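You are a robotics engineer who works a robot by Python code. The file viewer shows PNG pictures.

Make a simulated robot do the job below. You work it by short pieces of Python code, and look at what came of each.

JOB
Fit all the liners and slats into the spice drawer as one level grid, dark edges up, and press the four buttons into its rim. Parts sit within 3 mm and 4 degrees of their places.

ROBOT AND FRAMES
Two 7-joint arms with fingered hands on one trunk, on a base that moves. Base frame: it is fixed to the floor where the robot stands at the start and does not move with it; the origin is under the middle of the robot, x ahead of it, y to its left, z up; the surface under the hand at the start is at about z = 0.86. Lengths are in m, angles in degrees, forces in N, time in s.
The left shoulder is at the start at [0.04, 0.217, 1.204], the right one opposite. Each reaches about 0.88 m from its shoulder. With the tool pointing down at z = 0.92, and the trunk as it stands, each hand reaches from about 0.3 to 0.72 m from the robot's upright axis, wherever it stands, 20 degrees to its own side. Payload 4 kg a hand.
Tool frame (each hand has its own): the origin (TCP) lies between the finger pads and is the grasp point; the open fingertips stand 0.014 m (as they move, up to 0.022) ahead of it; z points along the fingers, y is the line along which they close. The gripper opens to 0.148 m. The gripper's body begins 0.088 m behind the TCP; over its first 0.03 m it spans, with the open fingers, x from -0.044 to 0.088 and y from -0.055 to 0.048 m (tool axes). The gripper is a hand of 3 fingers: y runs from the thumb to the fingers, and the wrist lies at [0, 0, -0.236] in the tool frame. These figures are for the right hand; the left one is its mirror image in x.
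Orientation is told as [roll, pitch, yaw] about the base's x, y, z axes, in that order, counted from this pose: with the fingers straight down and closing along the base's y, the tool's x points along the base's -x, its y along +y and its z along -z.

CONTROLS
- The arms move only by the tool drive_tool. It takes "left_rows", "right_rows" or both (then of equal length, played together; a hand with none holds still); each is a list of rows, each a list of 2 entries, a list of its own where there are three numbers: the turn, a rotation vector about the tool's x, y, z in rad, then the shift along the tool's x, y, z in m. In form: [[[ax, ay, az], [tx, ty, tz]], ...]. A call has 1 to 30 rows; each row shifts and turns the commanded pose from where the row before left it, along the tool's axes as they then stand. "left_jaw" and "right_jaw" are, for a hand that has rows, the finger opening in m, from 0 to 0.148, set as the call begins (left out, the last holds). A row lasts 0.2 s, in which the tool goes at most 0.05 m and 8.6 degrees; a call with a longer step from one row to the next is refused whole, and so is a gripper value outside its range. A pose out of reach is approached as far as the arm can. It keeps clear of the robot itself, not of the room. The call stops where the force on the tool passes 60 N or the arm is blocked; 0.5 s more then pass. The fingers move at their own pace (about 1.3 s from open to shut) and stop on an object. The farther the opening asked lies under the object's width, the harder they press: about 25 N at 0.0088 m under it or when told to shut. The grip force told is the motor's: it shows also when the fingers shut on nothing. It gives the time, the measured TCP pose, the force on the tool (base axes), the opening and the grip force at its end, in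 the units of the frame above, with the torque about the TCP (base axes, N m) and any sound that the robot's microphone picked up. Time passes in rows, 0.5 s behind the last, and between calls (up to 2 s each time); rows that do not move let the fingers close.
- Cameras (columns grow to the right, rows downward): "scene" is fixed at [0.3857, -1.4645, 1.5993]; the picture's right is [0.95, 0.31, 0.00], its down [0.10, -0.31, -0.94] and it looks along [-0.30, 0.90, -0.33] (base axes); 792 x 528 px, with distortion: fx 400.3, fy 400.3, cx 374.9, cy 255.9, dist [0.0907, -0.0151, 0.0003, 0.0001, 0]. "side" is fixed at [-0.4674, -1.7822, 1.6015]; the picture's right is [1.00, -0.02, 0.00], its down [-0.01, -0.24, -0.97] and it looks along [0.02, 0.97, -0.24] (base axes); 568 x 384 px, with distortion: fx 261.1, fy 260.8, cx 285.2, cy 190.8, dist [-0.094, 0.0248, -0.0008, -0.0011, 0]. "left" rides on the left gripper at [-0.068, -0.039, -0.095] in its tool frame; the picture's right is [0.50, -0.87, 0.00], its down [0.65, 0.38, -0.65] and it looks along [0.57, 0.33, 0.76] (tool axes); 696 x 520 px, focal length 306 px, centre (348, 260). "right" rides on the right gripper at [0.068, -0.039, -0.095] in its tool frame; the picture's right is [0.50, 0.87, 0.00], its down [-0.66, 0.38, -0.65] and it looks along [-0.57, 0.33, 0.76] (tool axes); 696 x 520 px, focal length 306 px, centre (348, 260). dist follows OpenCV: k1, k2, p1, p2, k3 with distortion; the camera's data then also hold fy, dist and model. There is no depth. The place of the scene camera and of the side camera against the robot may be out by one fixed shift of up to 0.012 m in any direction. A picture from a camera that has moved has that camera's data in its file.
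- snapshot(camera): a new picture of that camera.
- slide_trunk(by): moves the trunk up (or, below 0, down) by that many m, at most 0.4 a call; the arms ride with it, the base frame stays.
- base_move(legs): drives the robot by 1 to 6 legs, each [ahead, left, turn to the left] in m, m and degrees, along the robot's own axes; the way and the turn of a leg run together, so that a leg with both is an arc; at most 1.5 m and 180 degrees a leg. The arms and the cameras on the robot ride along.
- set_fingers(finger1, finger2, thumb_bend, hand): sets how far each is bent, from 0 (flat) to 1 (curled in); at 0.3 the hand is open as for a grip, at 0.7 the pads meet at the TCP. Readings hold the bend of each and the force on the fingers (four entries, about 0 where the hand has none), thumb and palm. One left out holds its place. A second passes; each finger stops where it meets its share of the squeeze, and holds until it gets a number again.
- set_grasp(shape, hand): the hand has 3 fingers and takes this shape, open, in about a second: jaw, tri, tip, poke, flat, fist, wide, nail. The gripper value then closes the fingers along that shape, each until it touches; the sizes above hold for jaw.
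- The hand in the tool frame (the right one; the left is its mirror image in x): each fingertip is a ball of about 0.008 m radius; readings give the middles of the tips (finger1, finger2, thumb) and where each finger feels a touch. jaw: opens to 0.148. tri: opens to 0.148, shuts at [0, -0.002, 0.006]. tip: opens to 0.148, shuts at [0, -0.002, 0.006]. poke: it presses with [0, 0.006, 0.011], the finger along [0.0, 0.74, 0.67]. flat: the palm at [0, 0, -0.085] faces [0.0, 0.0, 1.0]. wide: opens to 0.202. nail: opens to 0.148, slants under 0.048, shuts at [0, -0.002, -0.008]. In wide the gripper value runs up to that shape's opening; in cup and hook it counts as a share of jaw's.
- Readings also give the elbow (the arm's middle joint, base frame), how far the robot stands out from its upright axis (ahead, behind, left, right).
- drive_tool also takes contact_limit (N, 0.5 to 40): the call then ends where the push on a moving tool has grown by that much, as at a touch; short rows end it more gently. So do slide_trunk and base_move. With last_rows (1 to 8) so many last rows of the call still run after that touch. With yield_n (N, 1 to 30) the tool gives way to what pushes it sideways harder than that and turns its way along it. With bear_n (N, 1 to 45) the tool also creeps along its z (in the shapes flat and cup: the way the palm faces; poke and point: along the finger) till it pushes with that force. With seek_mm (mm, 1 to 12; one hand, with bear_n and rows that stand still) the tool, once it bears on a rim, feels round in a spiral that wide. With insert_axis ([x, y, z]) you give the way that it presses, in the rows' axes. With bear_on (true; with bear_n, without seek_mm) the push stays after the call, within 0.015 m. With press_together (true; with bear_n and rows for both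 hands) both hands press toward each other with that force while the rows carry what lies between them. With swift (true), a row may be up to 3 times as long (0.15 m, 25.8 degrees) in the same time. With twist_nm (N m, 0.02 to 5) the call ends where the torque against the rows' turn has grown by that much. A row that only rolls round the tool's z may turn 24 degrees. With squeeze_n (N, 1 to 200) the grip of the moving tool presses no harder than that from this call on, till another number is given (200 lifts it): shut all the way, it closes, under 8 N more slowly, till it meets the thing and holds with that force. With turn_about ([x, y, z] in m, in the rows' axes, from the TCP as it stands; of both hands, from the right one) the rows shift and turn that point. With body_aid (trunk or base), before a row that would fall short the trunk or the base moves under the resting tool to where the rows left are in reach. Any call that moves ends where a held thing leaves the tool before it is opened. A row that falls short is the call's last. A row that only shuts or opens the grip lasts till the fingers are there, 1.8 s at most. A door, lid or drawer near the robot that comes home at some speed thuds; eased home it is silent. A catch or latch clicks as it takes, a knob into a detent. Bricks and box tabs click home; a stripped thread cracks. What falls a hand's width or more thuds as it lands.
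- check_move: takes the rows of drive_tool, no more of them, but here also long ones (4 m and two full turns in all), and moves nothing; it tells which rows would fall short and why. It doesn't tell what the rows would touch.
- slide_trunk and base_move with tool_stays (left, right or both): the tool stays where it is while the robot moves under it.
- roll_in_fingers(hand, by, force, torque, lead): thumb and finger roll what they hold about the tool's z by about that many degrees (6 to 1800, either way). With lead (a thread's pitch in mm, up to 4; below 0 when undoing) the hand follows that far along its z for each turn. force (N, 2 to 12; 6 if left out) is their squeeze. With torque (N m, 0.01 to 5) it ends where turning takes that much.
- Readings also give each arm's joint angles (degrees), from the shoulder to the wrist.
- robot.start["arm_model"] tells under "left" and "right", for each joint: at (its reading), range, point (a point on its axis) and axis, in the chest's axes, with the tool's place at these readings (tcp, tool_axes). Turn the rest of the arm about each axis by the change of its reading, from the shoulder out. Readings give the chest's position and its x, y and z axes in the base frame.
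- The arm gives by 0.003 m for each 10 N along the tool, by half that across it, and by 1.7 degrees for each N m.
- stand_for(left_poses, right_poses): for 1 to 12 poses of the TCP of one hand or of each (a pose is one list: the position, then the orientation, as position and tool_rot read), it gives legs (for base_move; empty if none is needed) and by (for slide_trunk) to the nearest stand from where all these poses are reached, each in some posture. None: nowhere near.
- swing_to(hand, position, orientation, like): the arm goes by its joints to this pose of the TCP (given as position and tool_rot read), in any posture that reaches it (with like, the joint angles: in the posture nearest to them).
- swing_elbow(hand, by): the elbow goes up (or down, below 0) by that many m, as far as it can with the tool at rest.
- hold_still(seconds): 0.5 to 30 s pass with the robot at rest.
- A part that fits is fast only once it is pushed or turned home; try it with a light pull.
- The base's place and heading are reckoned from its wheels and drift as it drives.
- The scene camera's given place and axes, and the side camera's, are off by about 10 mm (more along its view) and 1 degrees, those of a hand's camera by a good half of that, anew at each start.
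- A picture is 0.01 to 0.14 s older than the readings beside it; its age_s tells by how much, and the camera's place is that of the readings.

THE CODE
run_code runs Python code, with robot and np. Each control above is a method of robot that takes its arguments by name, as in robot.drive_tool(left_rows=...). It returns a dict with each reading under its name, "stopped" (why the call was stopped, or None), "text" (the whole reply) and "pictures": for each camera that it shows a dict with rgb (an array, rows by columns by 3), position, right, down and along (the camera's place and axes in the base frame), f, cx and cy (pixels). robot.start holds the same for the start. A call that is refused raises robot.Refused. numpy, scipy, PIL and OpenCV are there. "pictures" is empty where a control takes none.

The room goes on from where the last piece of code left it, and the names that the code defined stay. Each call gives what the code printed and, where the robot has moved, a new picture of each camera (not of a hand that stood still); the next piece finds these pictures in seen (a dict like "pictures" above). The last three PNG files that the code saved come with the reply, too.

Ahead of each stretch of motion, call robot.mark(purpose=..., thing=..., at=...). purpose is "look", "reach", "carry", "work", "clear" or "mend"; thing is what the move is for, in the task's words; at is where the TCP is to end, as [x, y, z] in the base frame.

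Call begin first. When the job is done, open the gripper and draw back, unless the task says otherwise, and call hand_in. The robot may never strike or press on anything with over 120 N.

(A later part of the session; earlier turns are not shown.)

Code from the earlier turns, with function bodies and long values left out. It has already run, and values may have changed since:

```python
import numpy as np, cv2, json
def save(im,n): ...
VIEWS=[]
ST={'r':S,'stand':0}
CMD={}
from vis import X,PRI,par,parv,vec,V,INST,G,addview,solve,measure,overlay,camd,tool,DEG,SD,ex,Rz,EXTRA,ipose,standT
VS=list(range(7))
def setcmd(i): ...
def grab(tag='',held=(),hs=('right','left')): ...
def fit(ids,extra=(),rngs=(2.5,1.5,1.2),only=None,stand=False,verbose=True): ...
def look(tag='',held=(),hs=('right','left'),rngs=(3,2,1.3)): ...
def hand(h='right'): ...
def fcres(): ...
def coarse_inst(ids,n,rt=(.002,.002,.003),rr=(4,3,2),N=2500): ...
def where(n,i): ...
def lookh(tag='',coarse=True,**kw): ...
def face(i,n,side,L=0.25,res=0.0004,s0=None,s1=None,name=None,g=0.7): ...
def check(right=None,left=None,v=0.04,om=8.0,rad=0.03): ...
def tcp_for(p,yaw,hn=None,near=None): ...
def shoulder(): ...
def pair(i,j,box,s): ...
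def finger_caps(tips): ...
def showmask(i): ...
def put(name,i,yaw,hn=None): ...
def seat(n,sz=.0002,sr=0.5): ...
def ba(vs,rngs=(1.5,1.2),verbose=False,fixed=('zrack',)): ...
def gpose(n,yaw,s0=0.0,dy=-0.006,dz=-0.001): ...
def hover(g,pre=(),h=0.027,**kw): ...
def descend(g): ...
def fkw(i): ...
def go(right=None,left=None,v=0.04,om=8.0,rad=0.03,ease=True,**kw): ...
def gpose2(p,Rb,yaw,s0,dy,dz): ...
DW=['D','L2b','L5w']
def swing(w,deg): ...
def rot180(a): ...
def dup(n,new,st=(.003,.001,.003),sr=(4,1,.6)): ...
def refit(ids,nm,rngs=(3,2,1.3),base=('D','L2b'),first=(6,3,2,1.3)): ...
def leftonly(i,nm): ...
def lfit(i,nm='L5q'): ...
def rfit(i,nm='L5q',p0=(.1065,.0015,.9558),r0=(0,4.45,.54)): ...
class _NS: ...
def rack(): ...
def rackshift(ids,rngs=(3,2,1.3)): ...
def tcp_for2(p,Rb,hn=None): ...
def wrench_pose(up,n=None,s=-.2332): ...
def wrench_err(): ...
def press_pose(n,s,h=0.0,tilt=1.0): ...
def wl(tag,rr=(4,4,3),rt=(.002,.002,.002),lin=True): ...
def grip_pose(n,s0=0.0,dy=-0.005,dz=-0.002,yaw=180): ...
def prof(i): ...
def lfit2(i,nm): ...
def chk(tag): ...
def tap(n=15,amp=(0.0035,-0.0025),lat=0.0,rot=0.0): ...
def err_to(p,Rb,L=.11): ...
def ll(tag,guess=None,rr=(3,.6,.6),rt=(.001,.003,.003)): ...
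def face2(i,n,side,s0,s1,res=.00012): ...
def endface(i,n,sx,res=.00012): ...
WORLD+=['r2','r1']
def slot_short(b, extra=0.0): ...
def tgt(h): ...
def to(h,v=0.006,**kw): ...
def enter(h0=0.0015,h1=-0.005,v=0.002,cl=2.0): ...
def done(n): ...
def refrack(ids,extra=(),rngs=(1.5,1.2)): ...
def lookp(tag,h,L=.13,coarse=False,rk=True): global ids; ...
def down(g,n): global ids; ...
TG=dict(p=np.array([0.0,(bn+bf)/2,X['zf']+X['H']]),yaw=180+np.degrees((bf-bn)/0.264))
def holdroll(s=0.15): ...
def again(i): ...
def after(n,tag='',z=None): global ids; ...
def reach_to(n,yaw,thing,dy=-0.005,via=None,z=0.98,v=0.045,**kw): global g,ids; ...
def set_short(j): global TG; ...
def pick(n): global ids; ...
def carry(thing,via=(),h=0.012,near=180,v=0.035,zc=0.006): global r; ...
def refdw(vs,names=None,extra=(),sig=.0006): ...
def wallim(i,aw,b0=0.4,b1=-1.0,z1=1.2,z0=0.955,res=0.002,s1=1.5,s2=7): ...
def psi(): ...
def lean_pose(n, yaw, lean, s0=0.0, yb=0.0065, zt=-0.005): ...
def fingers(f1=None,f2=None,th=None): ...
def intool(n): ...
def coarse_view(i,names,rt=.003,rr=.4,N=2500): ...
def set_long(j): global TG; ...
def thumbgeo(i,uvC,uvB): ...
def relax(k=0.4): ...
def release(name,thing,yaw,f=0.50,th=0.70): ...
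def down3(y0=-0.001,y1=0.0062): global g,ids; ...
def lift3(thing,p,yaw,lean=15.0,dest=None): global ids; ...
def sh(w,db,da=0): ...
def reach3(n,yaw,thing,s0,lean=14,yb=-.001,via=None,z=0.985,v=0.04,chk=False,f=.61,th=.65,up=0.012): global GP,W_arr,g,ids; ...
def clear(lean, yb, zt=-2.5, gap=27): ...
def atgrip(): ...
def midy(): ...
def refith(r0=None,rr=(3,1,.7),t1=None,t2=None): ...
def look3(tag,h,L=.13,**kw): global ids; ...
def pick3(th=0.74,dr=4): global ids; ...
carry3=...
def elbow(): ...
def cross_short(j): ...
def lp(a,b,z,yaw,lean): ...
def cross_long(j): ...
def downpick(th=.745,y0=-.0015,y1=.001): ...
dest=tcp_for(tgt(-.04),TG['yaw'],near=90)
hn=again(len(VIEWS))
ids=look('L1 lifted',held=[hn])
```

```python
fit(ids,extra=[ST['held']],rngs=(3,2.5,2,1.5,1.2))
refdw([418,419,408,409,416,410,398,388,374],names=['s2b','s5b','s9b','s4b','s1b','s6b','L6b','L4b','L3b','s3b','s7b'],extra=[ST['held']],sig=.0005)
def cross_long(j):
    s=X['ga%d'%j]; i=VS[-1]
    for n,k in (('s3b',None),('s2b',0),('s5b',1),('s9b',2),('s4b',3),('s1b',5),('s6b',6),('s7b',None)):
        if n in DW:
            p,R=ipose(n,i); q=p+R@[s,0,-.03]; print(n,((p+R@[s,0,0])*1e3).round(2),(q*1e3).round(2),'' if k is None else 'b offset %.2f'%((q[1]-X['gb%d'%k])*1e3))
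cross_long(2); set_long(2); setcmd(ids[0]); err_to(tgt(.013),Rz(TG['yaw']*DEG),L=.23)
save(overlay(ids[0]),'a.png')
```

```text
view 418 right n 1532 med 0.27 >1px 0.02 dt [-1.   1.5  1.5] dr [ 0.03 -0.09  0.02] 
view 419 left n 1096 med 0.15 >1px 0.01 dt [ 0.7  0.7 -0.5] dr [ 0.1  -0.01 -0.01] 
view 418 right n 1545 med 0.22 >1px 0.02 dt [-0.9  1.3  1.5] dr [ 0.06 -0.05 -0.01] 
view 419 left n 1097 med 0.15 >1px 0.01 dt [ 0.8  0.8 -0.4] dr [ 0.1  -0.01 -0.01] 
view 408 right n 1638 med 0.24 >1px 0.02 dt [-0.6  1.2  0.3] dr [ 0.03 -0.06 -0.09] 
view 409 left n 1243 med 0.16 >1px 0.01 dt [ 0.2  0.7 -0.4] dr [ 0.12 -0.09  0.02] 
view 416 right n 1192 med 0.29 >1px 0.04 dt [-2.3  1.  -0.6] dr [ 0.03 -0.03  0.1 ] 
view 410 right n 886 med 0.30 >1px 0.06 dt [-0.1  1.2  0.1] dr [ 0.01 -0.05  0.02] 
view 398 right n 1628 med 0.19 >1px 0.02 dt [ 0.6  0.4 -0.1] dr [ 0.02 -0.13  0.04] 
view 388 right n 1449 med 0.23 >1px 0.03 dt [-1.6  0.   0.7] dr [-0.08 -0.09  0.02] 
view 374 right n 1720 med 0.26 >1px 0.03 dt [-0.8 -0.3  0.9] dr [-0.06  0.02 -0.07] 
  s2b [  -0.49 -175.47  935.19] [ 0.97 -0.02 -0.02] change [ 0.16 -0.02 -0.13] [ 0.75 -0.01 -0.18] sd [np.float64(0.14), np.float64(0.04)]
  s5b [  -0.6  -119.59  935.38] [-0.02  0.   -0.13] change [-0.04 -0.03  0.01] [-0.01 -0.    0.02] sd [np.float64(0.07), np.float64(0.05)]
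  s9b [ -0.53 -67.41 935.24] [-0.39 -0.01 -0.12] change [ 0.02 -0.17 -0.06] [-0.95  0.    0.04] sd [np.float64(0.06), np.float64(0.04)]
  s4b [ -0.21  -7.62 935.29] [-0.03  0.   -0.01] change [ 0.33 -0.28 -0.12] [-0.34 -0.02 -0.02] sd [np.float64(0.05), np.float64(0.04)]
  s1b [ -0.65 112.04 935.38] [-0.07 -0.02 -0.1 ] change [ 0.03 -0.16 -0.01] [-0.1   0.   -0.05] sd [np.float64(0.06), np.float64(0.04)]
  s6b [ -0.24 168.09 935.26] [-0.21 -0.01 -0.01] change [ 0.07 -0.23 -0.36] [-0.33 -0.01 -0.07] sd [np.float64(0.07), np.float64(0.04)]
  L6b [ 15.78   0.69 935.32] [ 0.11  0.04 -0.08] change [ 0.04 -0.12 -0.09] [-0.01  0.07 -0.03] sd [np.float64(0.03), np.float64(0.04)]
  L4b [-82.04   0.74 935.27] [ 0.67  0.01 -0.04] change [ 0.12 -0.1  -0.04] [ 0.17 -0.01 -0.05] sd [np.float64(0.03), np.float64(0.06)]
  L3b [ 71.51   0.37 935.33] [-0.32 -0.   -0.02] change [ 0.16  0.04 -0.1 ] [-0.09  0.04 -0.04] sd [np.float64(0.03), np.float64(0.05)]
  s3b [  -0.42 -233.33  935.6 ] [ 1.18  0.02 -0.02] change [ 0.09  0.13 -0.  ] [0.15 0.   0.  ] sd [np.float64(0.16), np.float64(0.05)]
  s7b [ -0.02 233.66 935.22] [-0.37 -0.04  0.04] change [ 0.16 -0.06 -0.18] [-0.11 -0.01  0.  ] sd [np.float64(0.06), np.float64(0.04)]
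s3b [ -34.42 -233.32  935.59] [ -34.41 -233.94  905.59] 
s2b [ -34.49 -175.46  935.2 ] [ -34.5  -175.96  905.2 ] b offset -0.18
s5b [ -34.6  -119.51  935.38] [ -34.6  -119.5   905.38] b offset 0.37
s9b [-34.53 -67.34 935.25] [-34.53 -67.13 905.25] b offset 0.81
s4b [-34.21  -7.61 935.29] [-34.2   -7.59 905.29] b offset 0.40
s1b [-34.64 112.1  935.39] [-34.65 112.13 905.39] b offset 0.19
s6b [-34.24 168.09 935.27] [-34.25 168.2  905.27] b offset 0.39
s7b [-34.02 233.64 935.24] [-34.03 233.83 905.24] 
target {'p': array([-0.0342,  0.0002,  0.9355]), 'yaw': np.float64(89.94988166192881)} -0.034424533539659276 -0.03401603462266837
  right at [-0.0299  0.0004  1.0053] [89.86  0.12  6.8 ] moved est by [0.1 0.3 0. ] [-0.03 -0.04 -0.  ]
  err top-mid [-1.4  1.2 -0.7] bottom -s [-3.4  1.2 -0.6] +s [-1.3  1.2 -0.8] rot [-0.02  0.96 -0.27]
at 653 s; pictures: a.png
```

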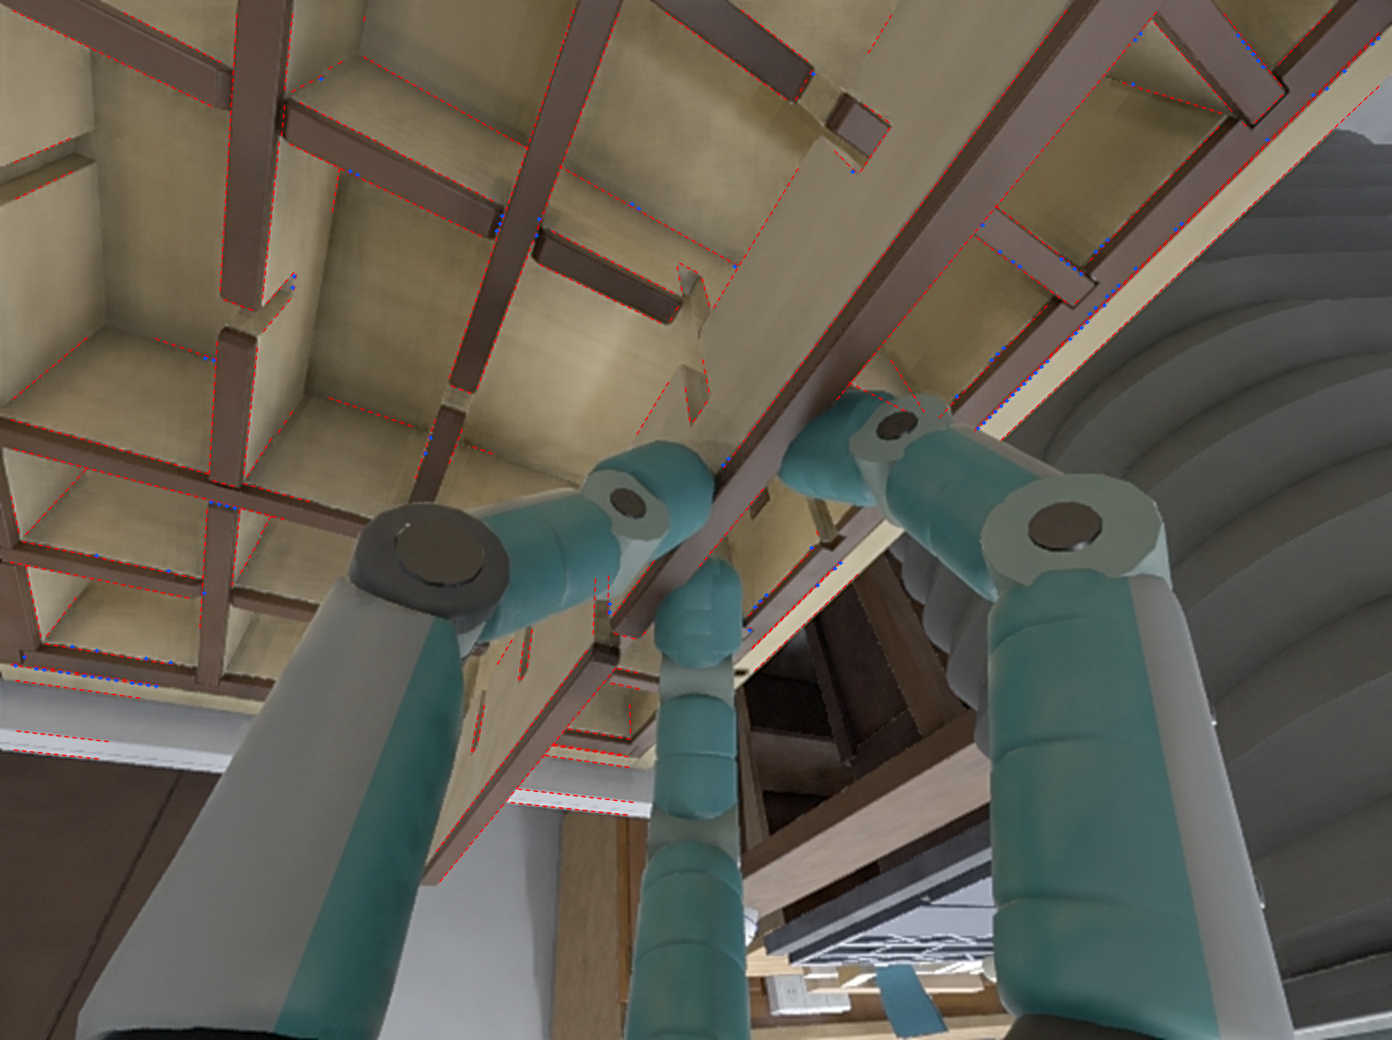

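```python
def look3(tag,h,L=.13,**kw):
    global ids
    hn=again(len(VIEWS)); ids=look(tag,held=[hn],rngs=(4,3.5,3,2.5,2,1.5,1.3)); kw.setdefault('rr',(2,1.5,.4)); refith(**kw); ST['ids']=ids; e=err_to(tgt(h),Rz(TG['yaw']*DEG),L=L); hand(); return e
TG['p'][0]=-.0343; TG['p'][1]=.0003
relax(0.3); r=to(.003,v=.005); e=look3('L1 at 3',.003,L=.23)
```

```text
t=654.6 right cmd [-0.0285 -0.0007  0.9961] [90.14  0.11  5.84] err [ 1.   1.3  0.6  0.2  0.  -0. ] F [-0.2  0.6 -0.7] T [ 0.01 -0.03  0.03] w 0.0134 g 18.6 q [  89   45  -84  123 -120  113   70]
   ['stops so far: 1, the hardest at 65 N']
view 420 right n 1302 med 0.28 >1px 0.08 dt [-1.5  2.3  0.3] dr [ 0.03 -0.11 -0.  ] 
view 421 left n 989 med 0.15 >1px 0.02 dt [ 0.9  0.7 -0.4] dr [ 0.11  0.01 -0.01] 
  right at [-0.0282  0.0014  0.9971] [90.31  0.18  5.88] moved est by [0.3 2.1 1. ] [0.17 0.07 0.04]
  left at [-0.1692  0.3609  1.1298] [145.95  -0.24  -0.19] moved est by [0.  0.1 0.1] [-0.01  0.01 -0.  ]
  coarse L1h420 [-0.5  0.   0.6] [0.18 0.02 0.02] score 0.64
view 420 right n 1595 med 0.23 >1px 0.02 dt [-1.5  2.4  0.3] dr [ 0.04 -0.09 -0.04] 
view 421 left n 1098 med 0.15 >1px 0.01 dt [ 0.8  0.7 -0.5] dr [ 0.11 -0.   -0.01] 
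  right at [-0.0282  0.0016  0.997 ] [90.27  0.2   5.89] moved est by [-0.   0.1 -0.1] [-0.04  0.02  0.01]
L1h420.t0=-0.91(0.05)  L1h420.t1=5.98(0.04)  L1h420.t2=-2.26(0.09)  L1h420.r0=-3.09(0.06)  L1h420.r1=-0.14(0.04)  L1h420.r2=-0.19(0.02)
  L1h420 top-mid [-34.    2.4 999.9] yaw 90.07 up tilt(a,b) 0.09 -0.12 bottom ends [ -33.8 -229.4  939.4] [-34.3 234.6 940.4]
board in tool [-0.9  6.  -2.3] tips in board frame [[-23.0, 9.0, -6.9], [20.9, 10.0, -6.4], [-1.0, -8.7, -7.4]]
  pts {'right': 293, 'left': 119}
  err top-mid [0.3 2.1 1. ] bottom -s [0.7 2.3 0.5] +s [-0.2  2.3  1.4] rot [0.12 0.09 0.12]
  tips [[22.1, 14.3, 5.5], [-21.8, 15.2, 5.2], [0.1, -3.4, 4.2]] ff [9.4, 9.3, 0.0, 0.0, 18.7, 0.0] w 0.0134 g 18.6 [('right_touch', [[0.0219, 0.0106, 0.0047], [-0.0222, 0.0096, 0.0055], [-0.0003, 0.0015, 0.0045]])]
at 655 s; pictures: scene, right, side
```

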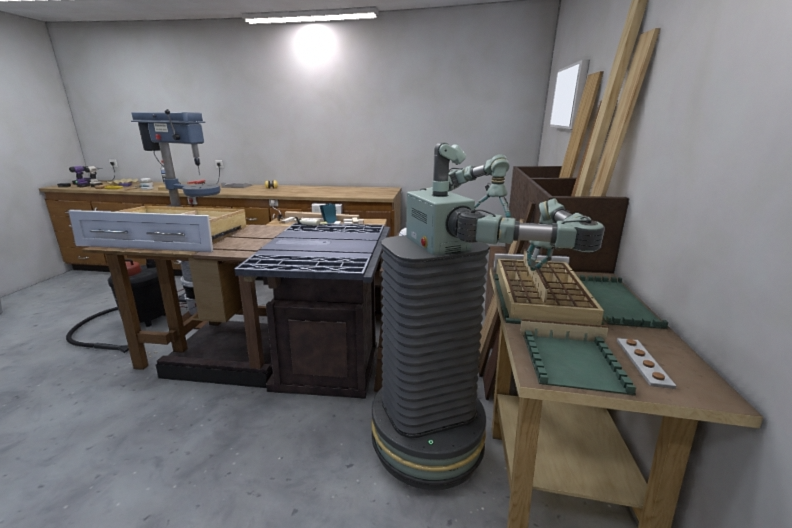

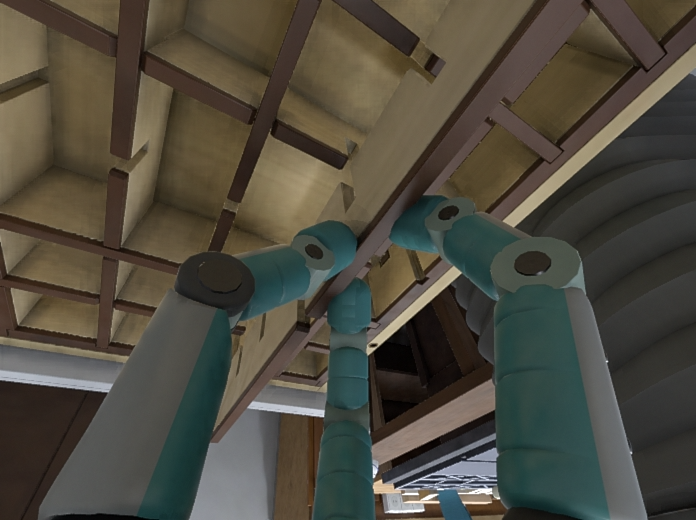

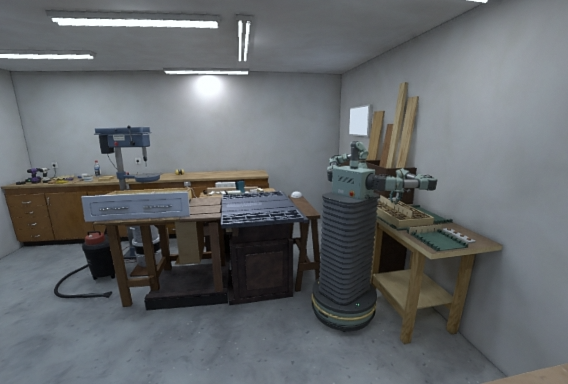

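```python
r=to(.0018,v=.002); e=look3('L1 at 1.8',.0018,L=.23)
if not r['stopped'] and np.abs(e[:,0]).max()<1.0 and np.abs(e[:,1]).max()<1.1:
    r=enter(h0=.0012,h1=-.004,v=.0015); e=look3('L1 entered',-.004,L=.23)
```

```text
t=655.8 right cmd [-0.0286 -0.0006  0.9949] [90.14  0.1   5.8 ] err [ 1.9 -1.4 -1.9  0.2 -0.4 -0.1] F [-0.1 -0.4 -1.4] T [-0.01  0.   -0.02] w 0.0134 g 18.8 q [  89   45  -85  123 -120  113   70]
   ['stops so far: 1, the hardest at 65 N']
view 422 right n 1334 med 0.24 >1px 0.07 dt [-0.8  1.1  0.2] dr [ 0.01 -0.15  0.  ] 
view 423 left n 993 med 0.14 >1px 0.02 dt [ 0.8  0.7 -0.3] dr [ 0.11  0.01 -0.01] 
  right at [-0.0282 -0.0015  0.9929] [90.21 -0.27  5.81] moved est by [ 0.3 -0.9 -1.9] [ 0.07 -0.37  0.  ]
  left at [-0.1692  0.3609  1.1298] [145.96  -0.23  -0.19] moved est by [ 0. -0. -0.] [0.01 0.   0.  ]
  coarse L1h422 [-0.6 -0.1  0.5] [0.21 0.19 0.05] score 0.69
view 422 right n 1630 med 0.24 >1px 0.03 dt [-0.8  1.1  0.2] dr [ 0.01 -0.15 -0.  ] 
view 423 left n 1104 med 0.14 >1px 0.01 dt [ 0.8  0.7 -0.3] dr [ 0.11  0.01 -0.  ] 
  right at [-0.0282 -0.0015  0.9929] [90.21 -0.28  5.81] moved est by [-0.  0.  0.] [-0. -0. -0.]
L1h422.t0=-0.31(0.07)  L1h422.t1=5.86(0.04)  L1h422.t2=-2.58(0.09)  L1h422.r0=-3.07(0.05)  L1h422.r1=-0.08(0.03)  L1h422.r2=-0.20(0.02)
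  L1h422 top-mid [-33.8  -1.2 996.1] yaw 90.03 up tilt(a,b) 0.02 0.42 bottom ends [ -33.7 -233.7  937.8] [-34.  230.3 934.4]
board in tool [-0.3  5.9 -2.6] tips in board frame [[-22.4, 9.1, -7.3], [21.5, 10.1, -6.7], [-0.4, -8.5, -7.7]]
  pts {'right': 317, 'left': 120}
  err top-mid [ 0.5 -1.5 -1.6] bottom -s [ 0.8 -2.   0.1] +s [ 0.1 -2.  -3.3] rot [-0.42  0.02  0.08]
  tips [[22.1, 14.3, 5.5], [-21.8, 15.2, 5.2], [0.1, -3.4, 4.2]] ff [9.4, 9.3, 0.0, 0.0, 18.7, 0.0] w 0.0134 g 18.8 [('right_touch', [[0.0218, 0.0103, 0.0054], [-0.0215, 0.0097, 0.005], [-0.0001, 0.0024, 0.004]])]
at 656 s; pictures: scene, right, side
```

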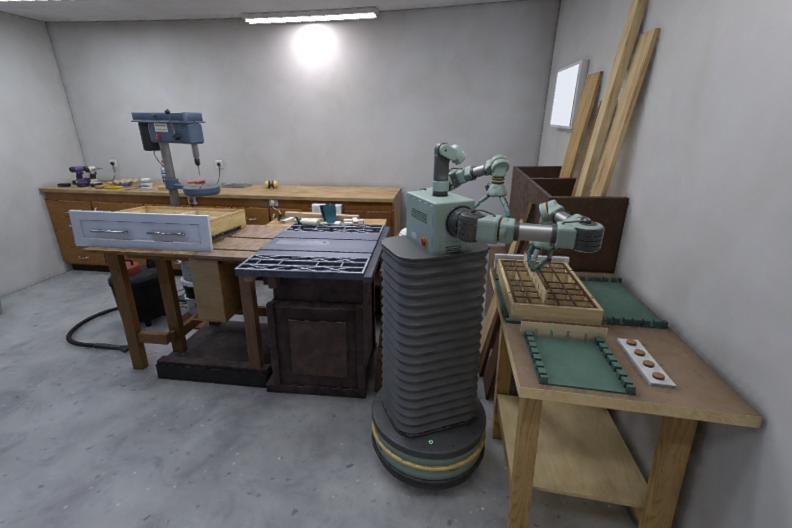

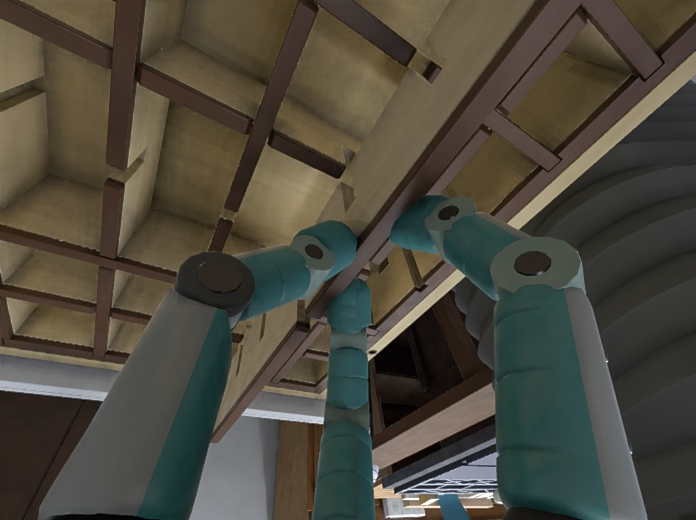

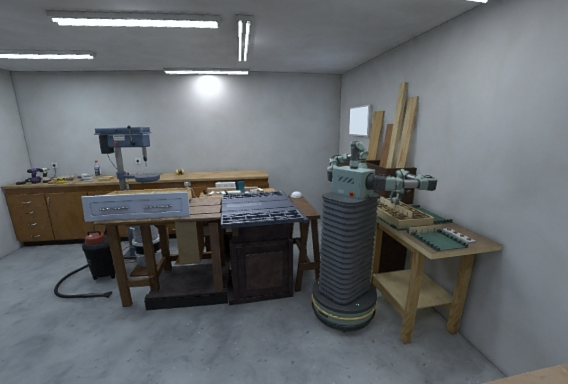

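```python
CMD['right'][1]+=0.0004; CMD['right'][4]+=0.12
r=enter(h0=0.0003,h1=-.0045,v=.0012); e=look3('L1 entered',-.0045,L=.23)
```

```text
t=657.6 right cmd [-0.0287  0.      0.9883] [90.15  0.15  5.78] err [ 1.5 -1.1  0.9  0.2 -0.  -0.4] F [ 0.2 -0.2 -0.8] T [ 0.    0.01 -0.02] w 0.0134 g 18.4 q [  88   45  -85  124 -121  113   71]
   ['stops so far: 1, the hardest at 65 N']
view 424 right n 1378 med 0.23 >1px 0.07 dt [-1.2  0.1  0.2] dr [ 0.01 -0.03  0.01] 
view 425 left n 1009 med 0.15 >1px 0.02 dt [ 0.8  0.8 -0.5] dr [ 0.11  0.   -0.01] 
  right at [-0.0286 -0.0005  0.9896] [90.23  0.24  5.43] moved est by [ 0.1 -0.5  1.4] [ 0.08  0.09 -0.36]
  left at [-0.1692  0.3608  1.1298] [145.95  -0.23  -0.2 ] moved est by [-0. -0. -0.] [-0.01 -0.   -0.01]
  coarse L1h424 [ 0.  -0.1  0.7] [0.06 0.34 0.05] score 0.70
view 424 right n 1625 med 0.21 >1px 0.02 dt [-1.3  0.1  0.3] dr [-0.   -0.04  0.  ] 
view 425 left n 1117 med 0.14 >1px 0.01 dt [ 0.8  0.8 -0.4] dr [ 0.11  0.   -0.01] 
  right at [-0.0286 -0.0005  0.9897] [90.22  0.23  5.42] moved est by [-0.  0.  0.] [-0.01 -0.01 -0.01]
L1h424.t0=-0.31(0.07)  L1h424.t1=5.82(0.04)  L1h424.t2=-2.54(0.09)  L1h424.r0=-2.98(0.05)  L1h424.r1=-0.02(0.04)  L1h424.r2=-0.27(0.02)
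  L1h424 top-mid [-34.2  -0.2 992.8] yaw 89.95 up tilt(a,b) -0.27 -0.02 bottom ends [ -34.1 -232.2  932.7] [-33.7 231.8 932.8]
board in tool [-0.3  5.8 -2.5] tips in board frame [[-22.4, 9.1, -7.3], [21.5, 10.2, -6.7], [-0.3, -8.5, -7.6]]
  pts {'right': 305, 'left': 117}
  err top-mid [ 0.1 -0.5  1.3] bottom -s [ 0.4 -0.5  1.3] +s [ 0.4 -0.5  1.4] rot [ 0.02 -0.27 -0.  ]
  tips [[22.1, 14.3, 5.5], [-21.8, 15.2, 5.2], [0.1, -3.4, 4.2]] ff [9.5, 9.3, 0.0, 0.1, 18.8, 0.0] w 0.0134 g 18.4 [('right_touch', [[0.0225, 0.0094, 0.0054], [-0.0218, 0.0098, 0.0054], [0.0004, 0.0023, 0.0035]])]
at 658 s; pictures: scene, right, side
```

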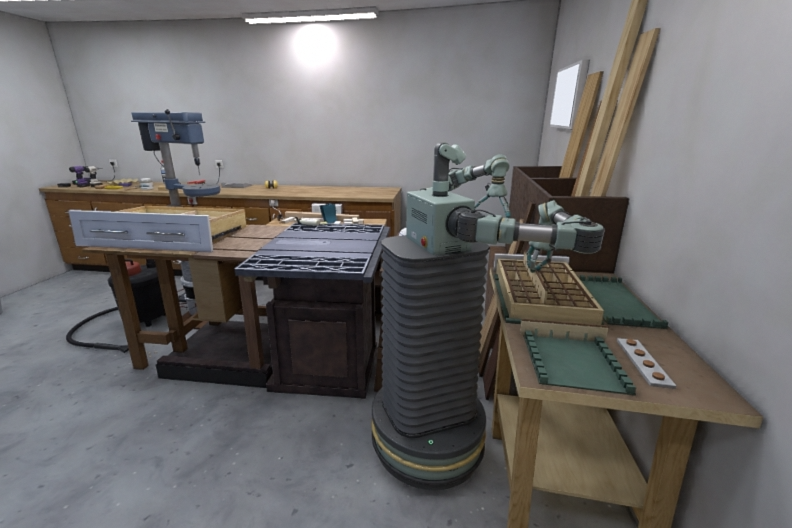

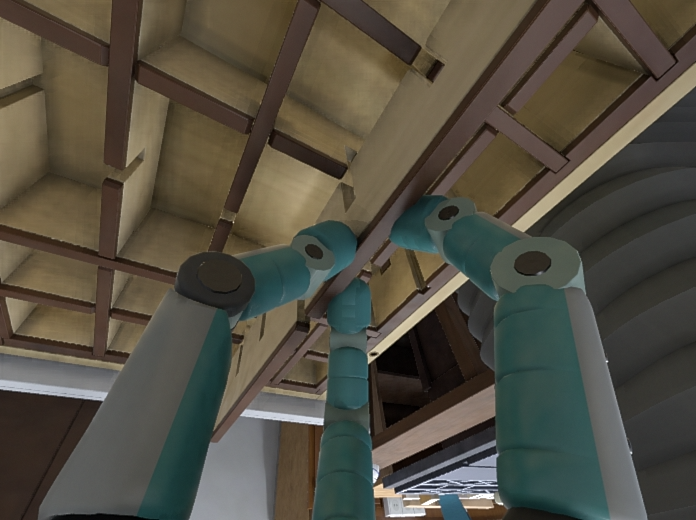

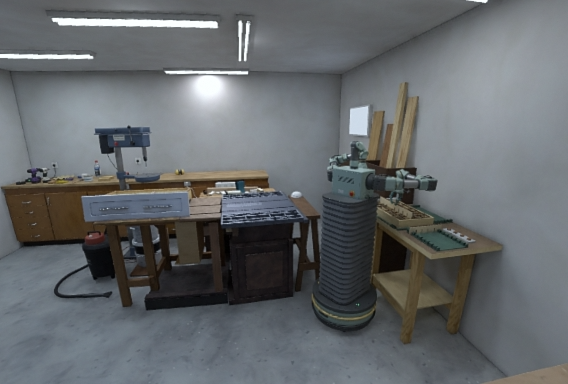

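```python
r=to(-.026,v=.006,contact_limit=3); e=look3('L1 before mesh',-.026,L=.23)
if not r['stopped'] and np.abs(e[:,1]).max()<1.3 and abs(e[0,2]-e[1,2])<5:
    r=to(-.035,v=.002,contact_limit=3); e=look3('L1 meshing',-.035,L=.23)
```

```text
t=659.2 right cmd [-0.0288  0.      0.9668] [90.22  0.21  5.69] err [ 1.3 -1.2 -1.8 -0.1 -0.1  0.2] F [-0.3 -0.3 -1.4] T [ 0.02 -0.02 -0.02] w 0.0134 g 18.3 q [  86   45  -86  123 -122  110   72]
   ['stops so far: 1, the hardest at 65 N']
view 426 right n 1416 med 0.24 >1px 0.09 dt [-1.3  0.8  0.9] dr [ 0.06  0.05 -0.01] 
view 427 left n 1021 med 0.15 >1px 0.02 dt [ 0.8  0.7 -0.4] dr [ 0.11 -0.   -0.  ] 
  right at [-0.0291 -0.0002  0.9661] [90.25  0.12  5.97] moved est by [-0.4 -0.2 -0.7] [ 0.03 -0.1   0.27]
  left at [-0.1692  0.3608  1.1297] [145.96  -0.23  -0.2 ] moved est by [-0. -0. -0.] [ 0.01 -0.   -0.  ]
  coarse L1h426 [ 1.1  0.2 -0.1] [-0.05 -0.13  0.02] score 0.65
view 426 right n 1673 med 0.24 >1px 0.03 dt [-1.3  0.8  0.9] dr [ 0.06  0.06 -0.01] 
view 427 left n 1108 med 0.15 >1px 0.01 dt [ 0.8  0.7 -0.4] dr [ 0.11 -0.01 -0.01] 
  right at [-0.0291 -0.0002  0.9661] [90.25  0.12  5.97] moved est by [0. 0. 0.] [-0.   -0.    0.01]
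L1h426.t0=-1.25(0.07)  L1h426.t1=5.92(0.05)  L1h426.t2=-2.10(0.10)  L1h426.r0=-3.06(0.06)  L1h426.r1=-0.12(0.04)  L1h426.r2=-0.27(0.02)
  L1h426 top-mid [-34.8   1.1 968.8] yaw 89.98 up tilt(a,b) 0.20 -0.01 bottom ends [ -35.1 -230.9  908.8] [-34.9 233.1 908.9]
board in tool [-1.2  5.9 -2.1] tips in board frame [[-23.4, 9.0, -6.8], [20.5, 10.1, -6.3], [-1.3, -8.6, -7.2]]
  pts {'right': 292, 'left': 89}
  err top-mid [-0.5  0.8 -1.1] bottom -s [-0.6  0.8 -1.1] +s [-0.8  0.8 -1.1] rot [0.01 0.2  0.03]
  tips [[22.1, 14.3, 5.5], [-21.8, 15.2, 5.2], [0.1, -3.4, 4.2]] ff [9.6, 9.4, 0.1, 0.0, 18.7, 0.1] w 0.0134 g 18.3 [('right_touch', [[0.0215, 0.0098, 0.0056], [-0.0222, 0.0102, 0.0051], [0.0001, 0.0012, 0.0041]])]
t=661.0 right cmd [-0.0286 -0.0009  0.9582] [90.22  0.11  5.77] err [ 1.5 -1.1  0.7  0.   0.1 -0.3] F [-0.1  0.6  0.5] T [-0.03 -0.02 -0.02] w 0.0131 g 18.7 q [  85   45  -86  124 -123  110   72]
   ['stops so far: 1, the hardest at 65 N']
view 428 right n 1420 med 0.29 >1px 0.10 dt [-0.6  1.6  0.3] dr [ 0.01 -0.05  0.02] 
view 429 left n 1027 med 0.14 >1px 0.01 dt [ 0.7  0.7 -0.4] dr [ 0.11 -0.01 -0.02] 
  right at [-0.029  -0.0004  0.9598] [90.27  0.19  5.5 ] moved est by [-0.4  0.6  1.5] [ 0.05  0.08 -0.27]
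  left at [-0.1693  0.3611  1.1297] [145.94  -0.24  -0.21] moved est by [-0.1  0.3  0. ] [-0.02 -0.01 -0.01]
  coarse L1h428 [0.3 0.1 0.4] [0.11 0.27 0.05] score 0.63
view 428 right n 1643 med 0.27 >1px 0.03 dt [-0.6  1.6  0.3] dr [ 0.01 -0.04  0.02] 
view 429 left n 1099 med 0.15 >1px 0.01 dt [ 0.7  0.7 -0.5] dr [ 0.11 -0.02 -0.02] 
  right at [-0.029  -0.0004  0.9598] [90.26  0.19  5.51] moved est by [0. 0. 0.] [-0.   -0.    0.01]
L1h428.t0=-1.36(0.07)  L1h428.t1=5.91(0.05)  L1h428.t2=-2.15(0.11)  L1h428.r0=-3.04(0.06)  L1h428.r1=0.29(0.04)  L1h428.r2=-0.22(0.02)
  L1h428 top-mid [-34.7   1.  962.5] yaw 90.05 up tilt(a,b) -0.25 0.33 bottom ends [ -34.3 -231.4  903.8] [-34.6 232.6 901.2]
board in tool [-1.4  5.9 -2.2] tips in board frame [[-23.4, 9.0, -7.0], [20.5, 10.0, -6.2], [-1.4, -8.6, -7.3]]
  pts {'right': 277, 'left': 83}
  err top-mid [-0.4  0.7  1.6] bottom -s [0.2 0.3 2.9] +s [-0.5  0.3  0.3] rot [-0.33 -0.25  0.1 ]
  tips [[22.1, 14.3, 5.5], [-21.8, 15.2, 5.2], [0.1, -3.4, 4.2]] ff [9.5, 9.4, 0.0, 0.0, 19.2, 0.0] w 0.0131 g 18.7 [('right_touch', [[0.0217, 0.0096, 0.0049], [-0.0227, 0.0099, 0.0057], [-0.0003, 0.0021, 0.0039]])]
at 661 s; pictures: scene, right, side
```

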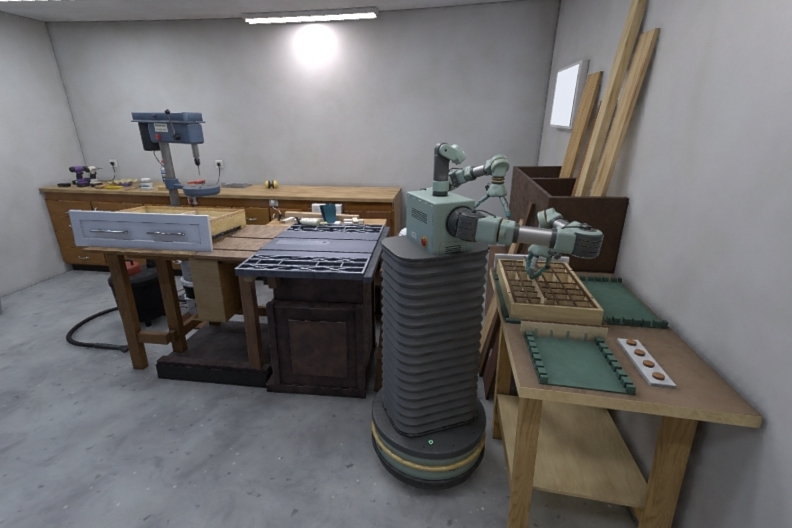

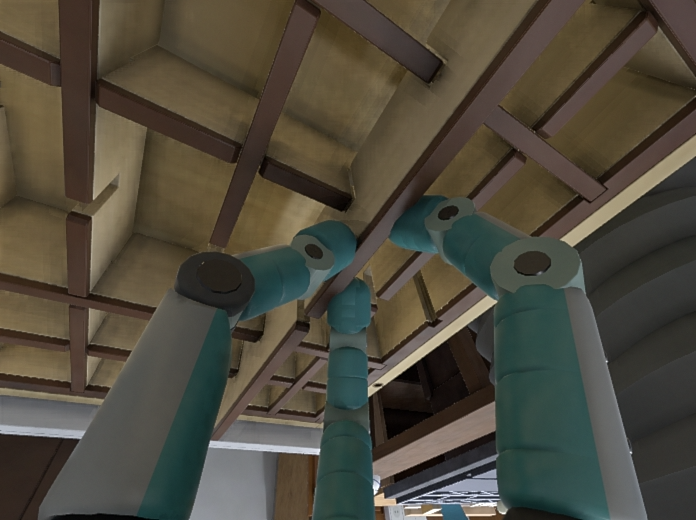

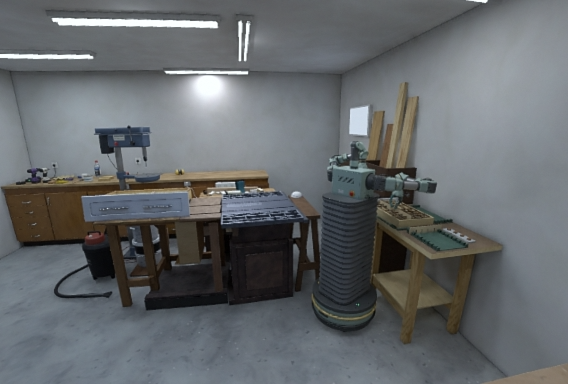

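```python
r=to(-.0415,v=.002,contact_limit=4); e=look3('L1 low',-.0415,L=.23)
```

```text
t=662.8 right cmd [-0.0286 -0.001   0.9517] [90.18  0.53  5.76] err [ 1.4 -2.1 -1.1  0.1  0.1 -0.1] F [-0.3  0.5 -1.9] T [0.03 0.03 0.01] w 0.0131 g 18.9 q [  84   46  -86  124 -124  108   72]
   ['stops so far: 1, the hardest at 65 N']
view 430 right n 1374 med 0.26 >1px 0.08 dt [-1.1  1.3 -0.6] dr [ 0.1  -0.02 -0.11] 
view 431 left n 1028 med 0.14 >1px 0.02 dt [ 0.9  0.8 -0.5] dr [ 0.11 -0.   -0.03] 
  right at [-0.0282 -0.0011  0.9503] [90.25  0.74  5.68] moved est by [ 0.5 -0.1 -1.4] [ 0.07  0.22 -0.08]
  left at [-0.1692  0.361   1.1297] [145.94  -0.24  -0.2 ] moved est by [ 0.1 -0.  -0.1] [-0. -0.  0.]
  coarse L1h430 [ 0.2 -0.1  0.4] [ 0.84 -0.55  0.  ] score 0.57
view 430 right n 1594 med 0.23 >1px 0.02 dt [-1.1  1.3 -0.6] dr [ 0.09 -0.   -0.12] 
view 431 left n 1098 med 0.15 >1px 0.01 dt [ 0.8  0.8 -0.5] dr [ 0.1  -0.01 -0.02] 
  right at [-0.0282 -0.0011  0.9503] [90.24  0.74  5.69] moved est by [ 0.  0. -0.] [-0.01 -0.01  0.01]
L1h430.t0=-0.27(0.07)  L1h430.t1=5.66(0.05)  L1h430.t2=-2.43(0.10)  L1h430.r0=-2.20(0.08)  L1h430.r1=-0.18(0.04)  L1h430.r2=-0.26(0.02)
  L1h430 top-mid [-33.5  -0.9 953.3] yaw 89.95 up tilt(a,b) 0.77 -0.69 bottom ends [ -34.6 -232.2  890.5] [-34.2 231.8 896.1]
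board in tool [-0.3  5.7 -2.4] tips in board frame [[-22.4, 9.2, -7.2], [21.5, 10.3, -6.8], [-0.3, -8.5, -7.4]]
  pts {'right': 268, 'left': 79}
  err top-mid [ 0.8 -1.2 -1.2] bottom -s [-0.  -0.5 -3.9] +s [-0.1 -0.5  1.6] rot [0.69 0.77 0.01]
  tips [[22.1, 14.3, 5.5], [-21.8, 15.2, 5.2], [0.1, -3.4, 4.2]] ff [9.3, 9.3, 0.0, 0.0, 18.5, 0.1] w 0.0131 g 18.9 [('right_touch', [[0.0224, 0.0099, 0.0052], [-0.022, 0.0101, 0.0047], [0.0, 0.0021, 0.0042]])]
at 663 s; pictures: scene, right, side
```

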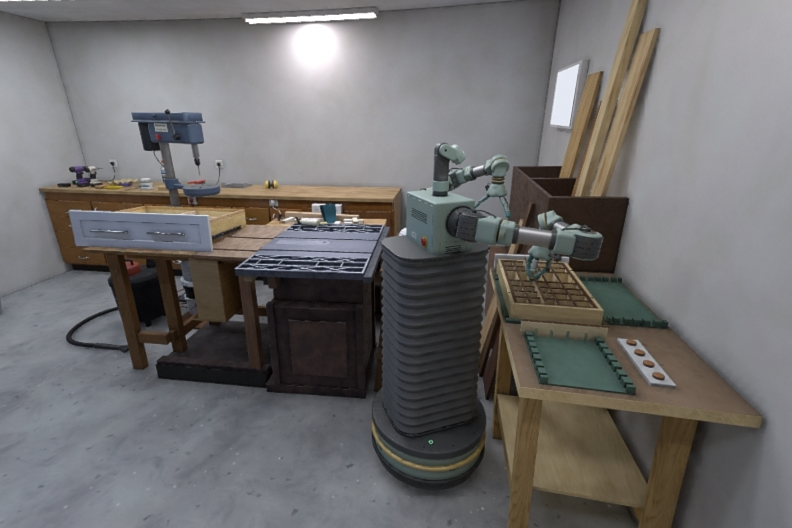

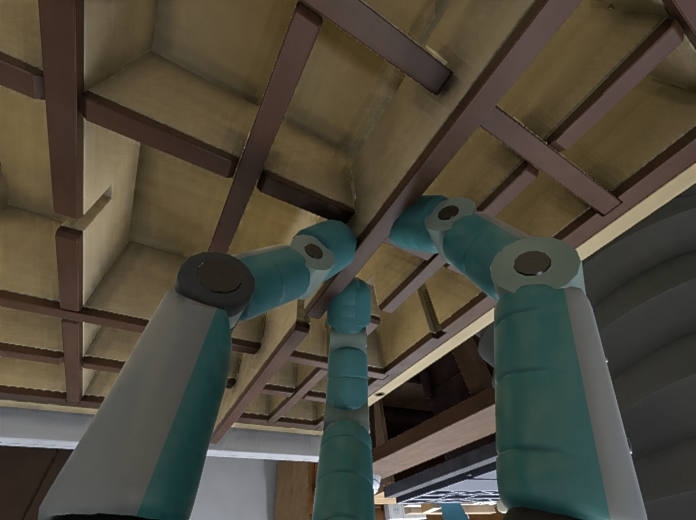

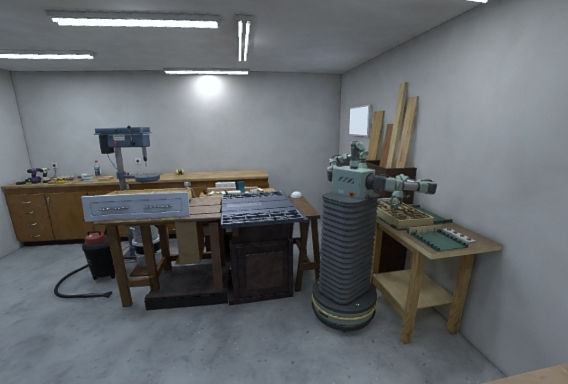

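```python
def after(n,tag='',z=None):
    global ids
    ids=grab(tag); W0=[k for k in WORLD if k!=n]
    X[n+'.t2']=X['zf']+X['H'] if z is None else z; X[n+'.r1']=0; X[n+'.r0']=0
    PRI[n+'.t2']=(X[n+'.t2'],.003); PRI[n+'.r1']=(0,1*DEG); PRI[n+'.r0']=(0,.5*DEG)
    fit(ids,only=W0,rngs=(4,3.5,3,2.5,2,1.5,1.3))
    for i in ids: setcmd(i)
    VS.extend(ids)
    fit(ids,extra=[n],rngs=(3,2,1.5,1.2)); where(n,ids[0]); print('  pts',{V[i]['hand']:len(V[i]['obs'].get(n,[[]])[0]) for i in ids})
release('L1b','long slat',90,f=.575,th=.655)
```

```text
t=663.9 None bend [0.57, 0.57, 0.65] fingers F [-0.2  0.5 -0.2] T [ 0.01 -0.03 -0.02]
  tips [[28.2, 17.2, 5.5], [-28.2, 15.6, 6.1], [0.0, -17.0, 6.1]] ff [0.0, 0.0, 0.0, 0.1, 0.1, 0.0] w 0.0292 g 0.1 []
[]
view 432 right n 1400 med 0.29 >1px 0.07 dt [-1.1  1.2 -0.5] dr [ 0.1  -0.03 -0.13] 
view 433 left n 1048 med 0.15 >1px 0.02 dt [ 0.8  0.7 -0.4] dr [ 0.1  -0.   -0.02] 
  right at [-0.0281 -0.001   0.9507] [90.25  0.73  5.65] moved est by [0.  0.1 0.4] [ 0.01 -0.   -0.04]
  left at [-0.1692  0.3609  1.1297] [145.94  -0.24  -0.2 ] moved est by [-0.  -0.2  0. ] [-0.  0.  0.]
view 432 right n 1616 med 0.27 >1px 0.02 dt [-1.   1.2 -0.5] dr [ 0.09 -0.02 -0.13] 
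view 433 left n 1101 med 0.15 >1px 0.01 dt [ 0.8  0.7 -0.4] dr [ 0.1   0.   -0.03] 
  L1b top-mid [-34.2  -0.1 935.4] yaw 89.94 up tilt(a,b) 0.29 0.05 bottom ends [ -34.7 -232.2  875.6] [-34.2 231.8 875.2]
  pts {'right': 248, 'left': 66}
at 664 s; pictures: scene, right, side, a.png, b.png
```

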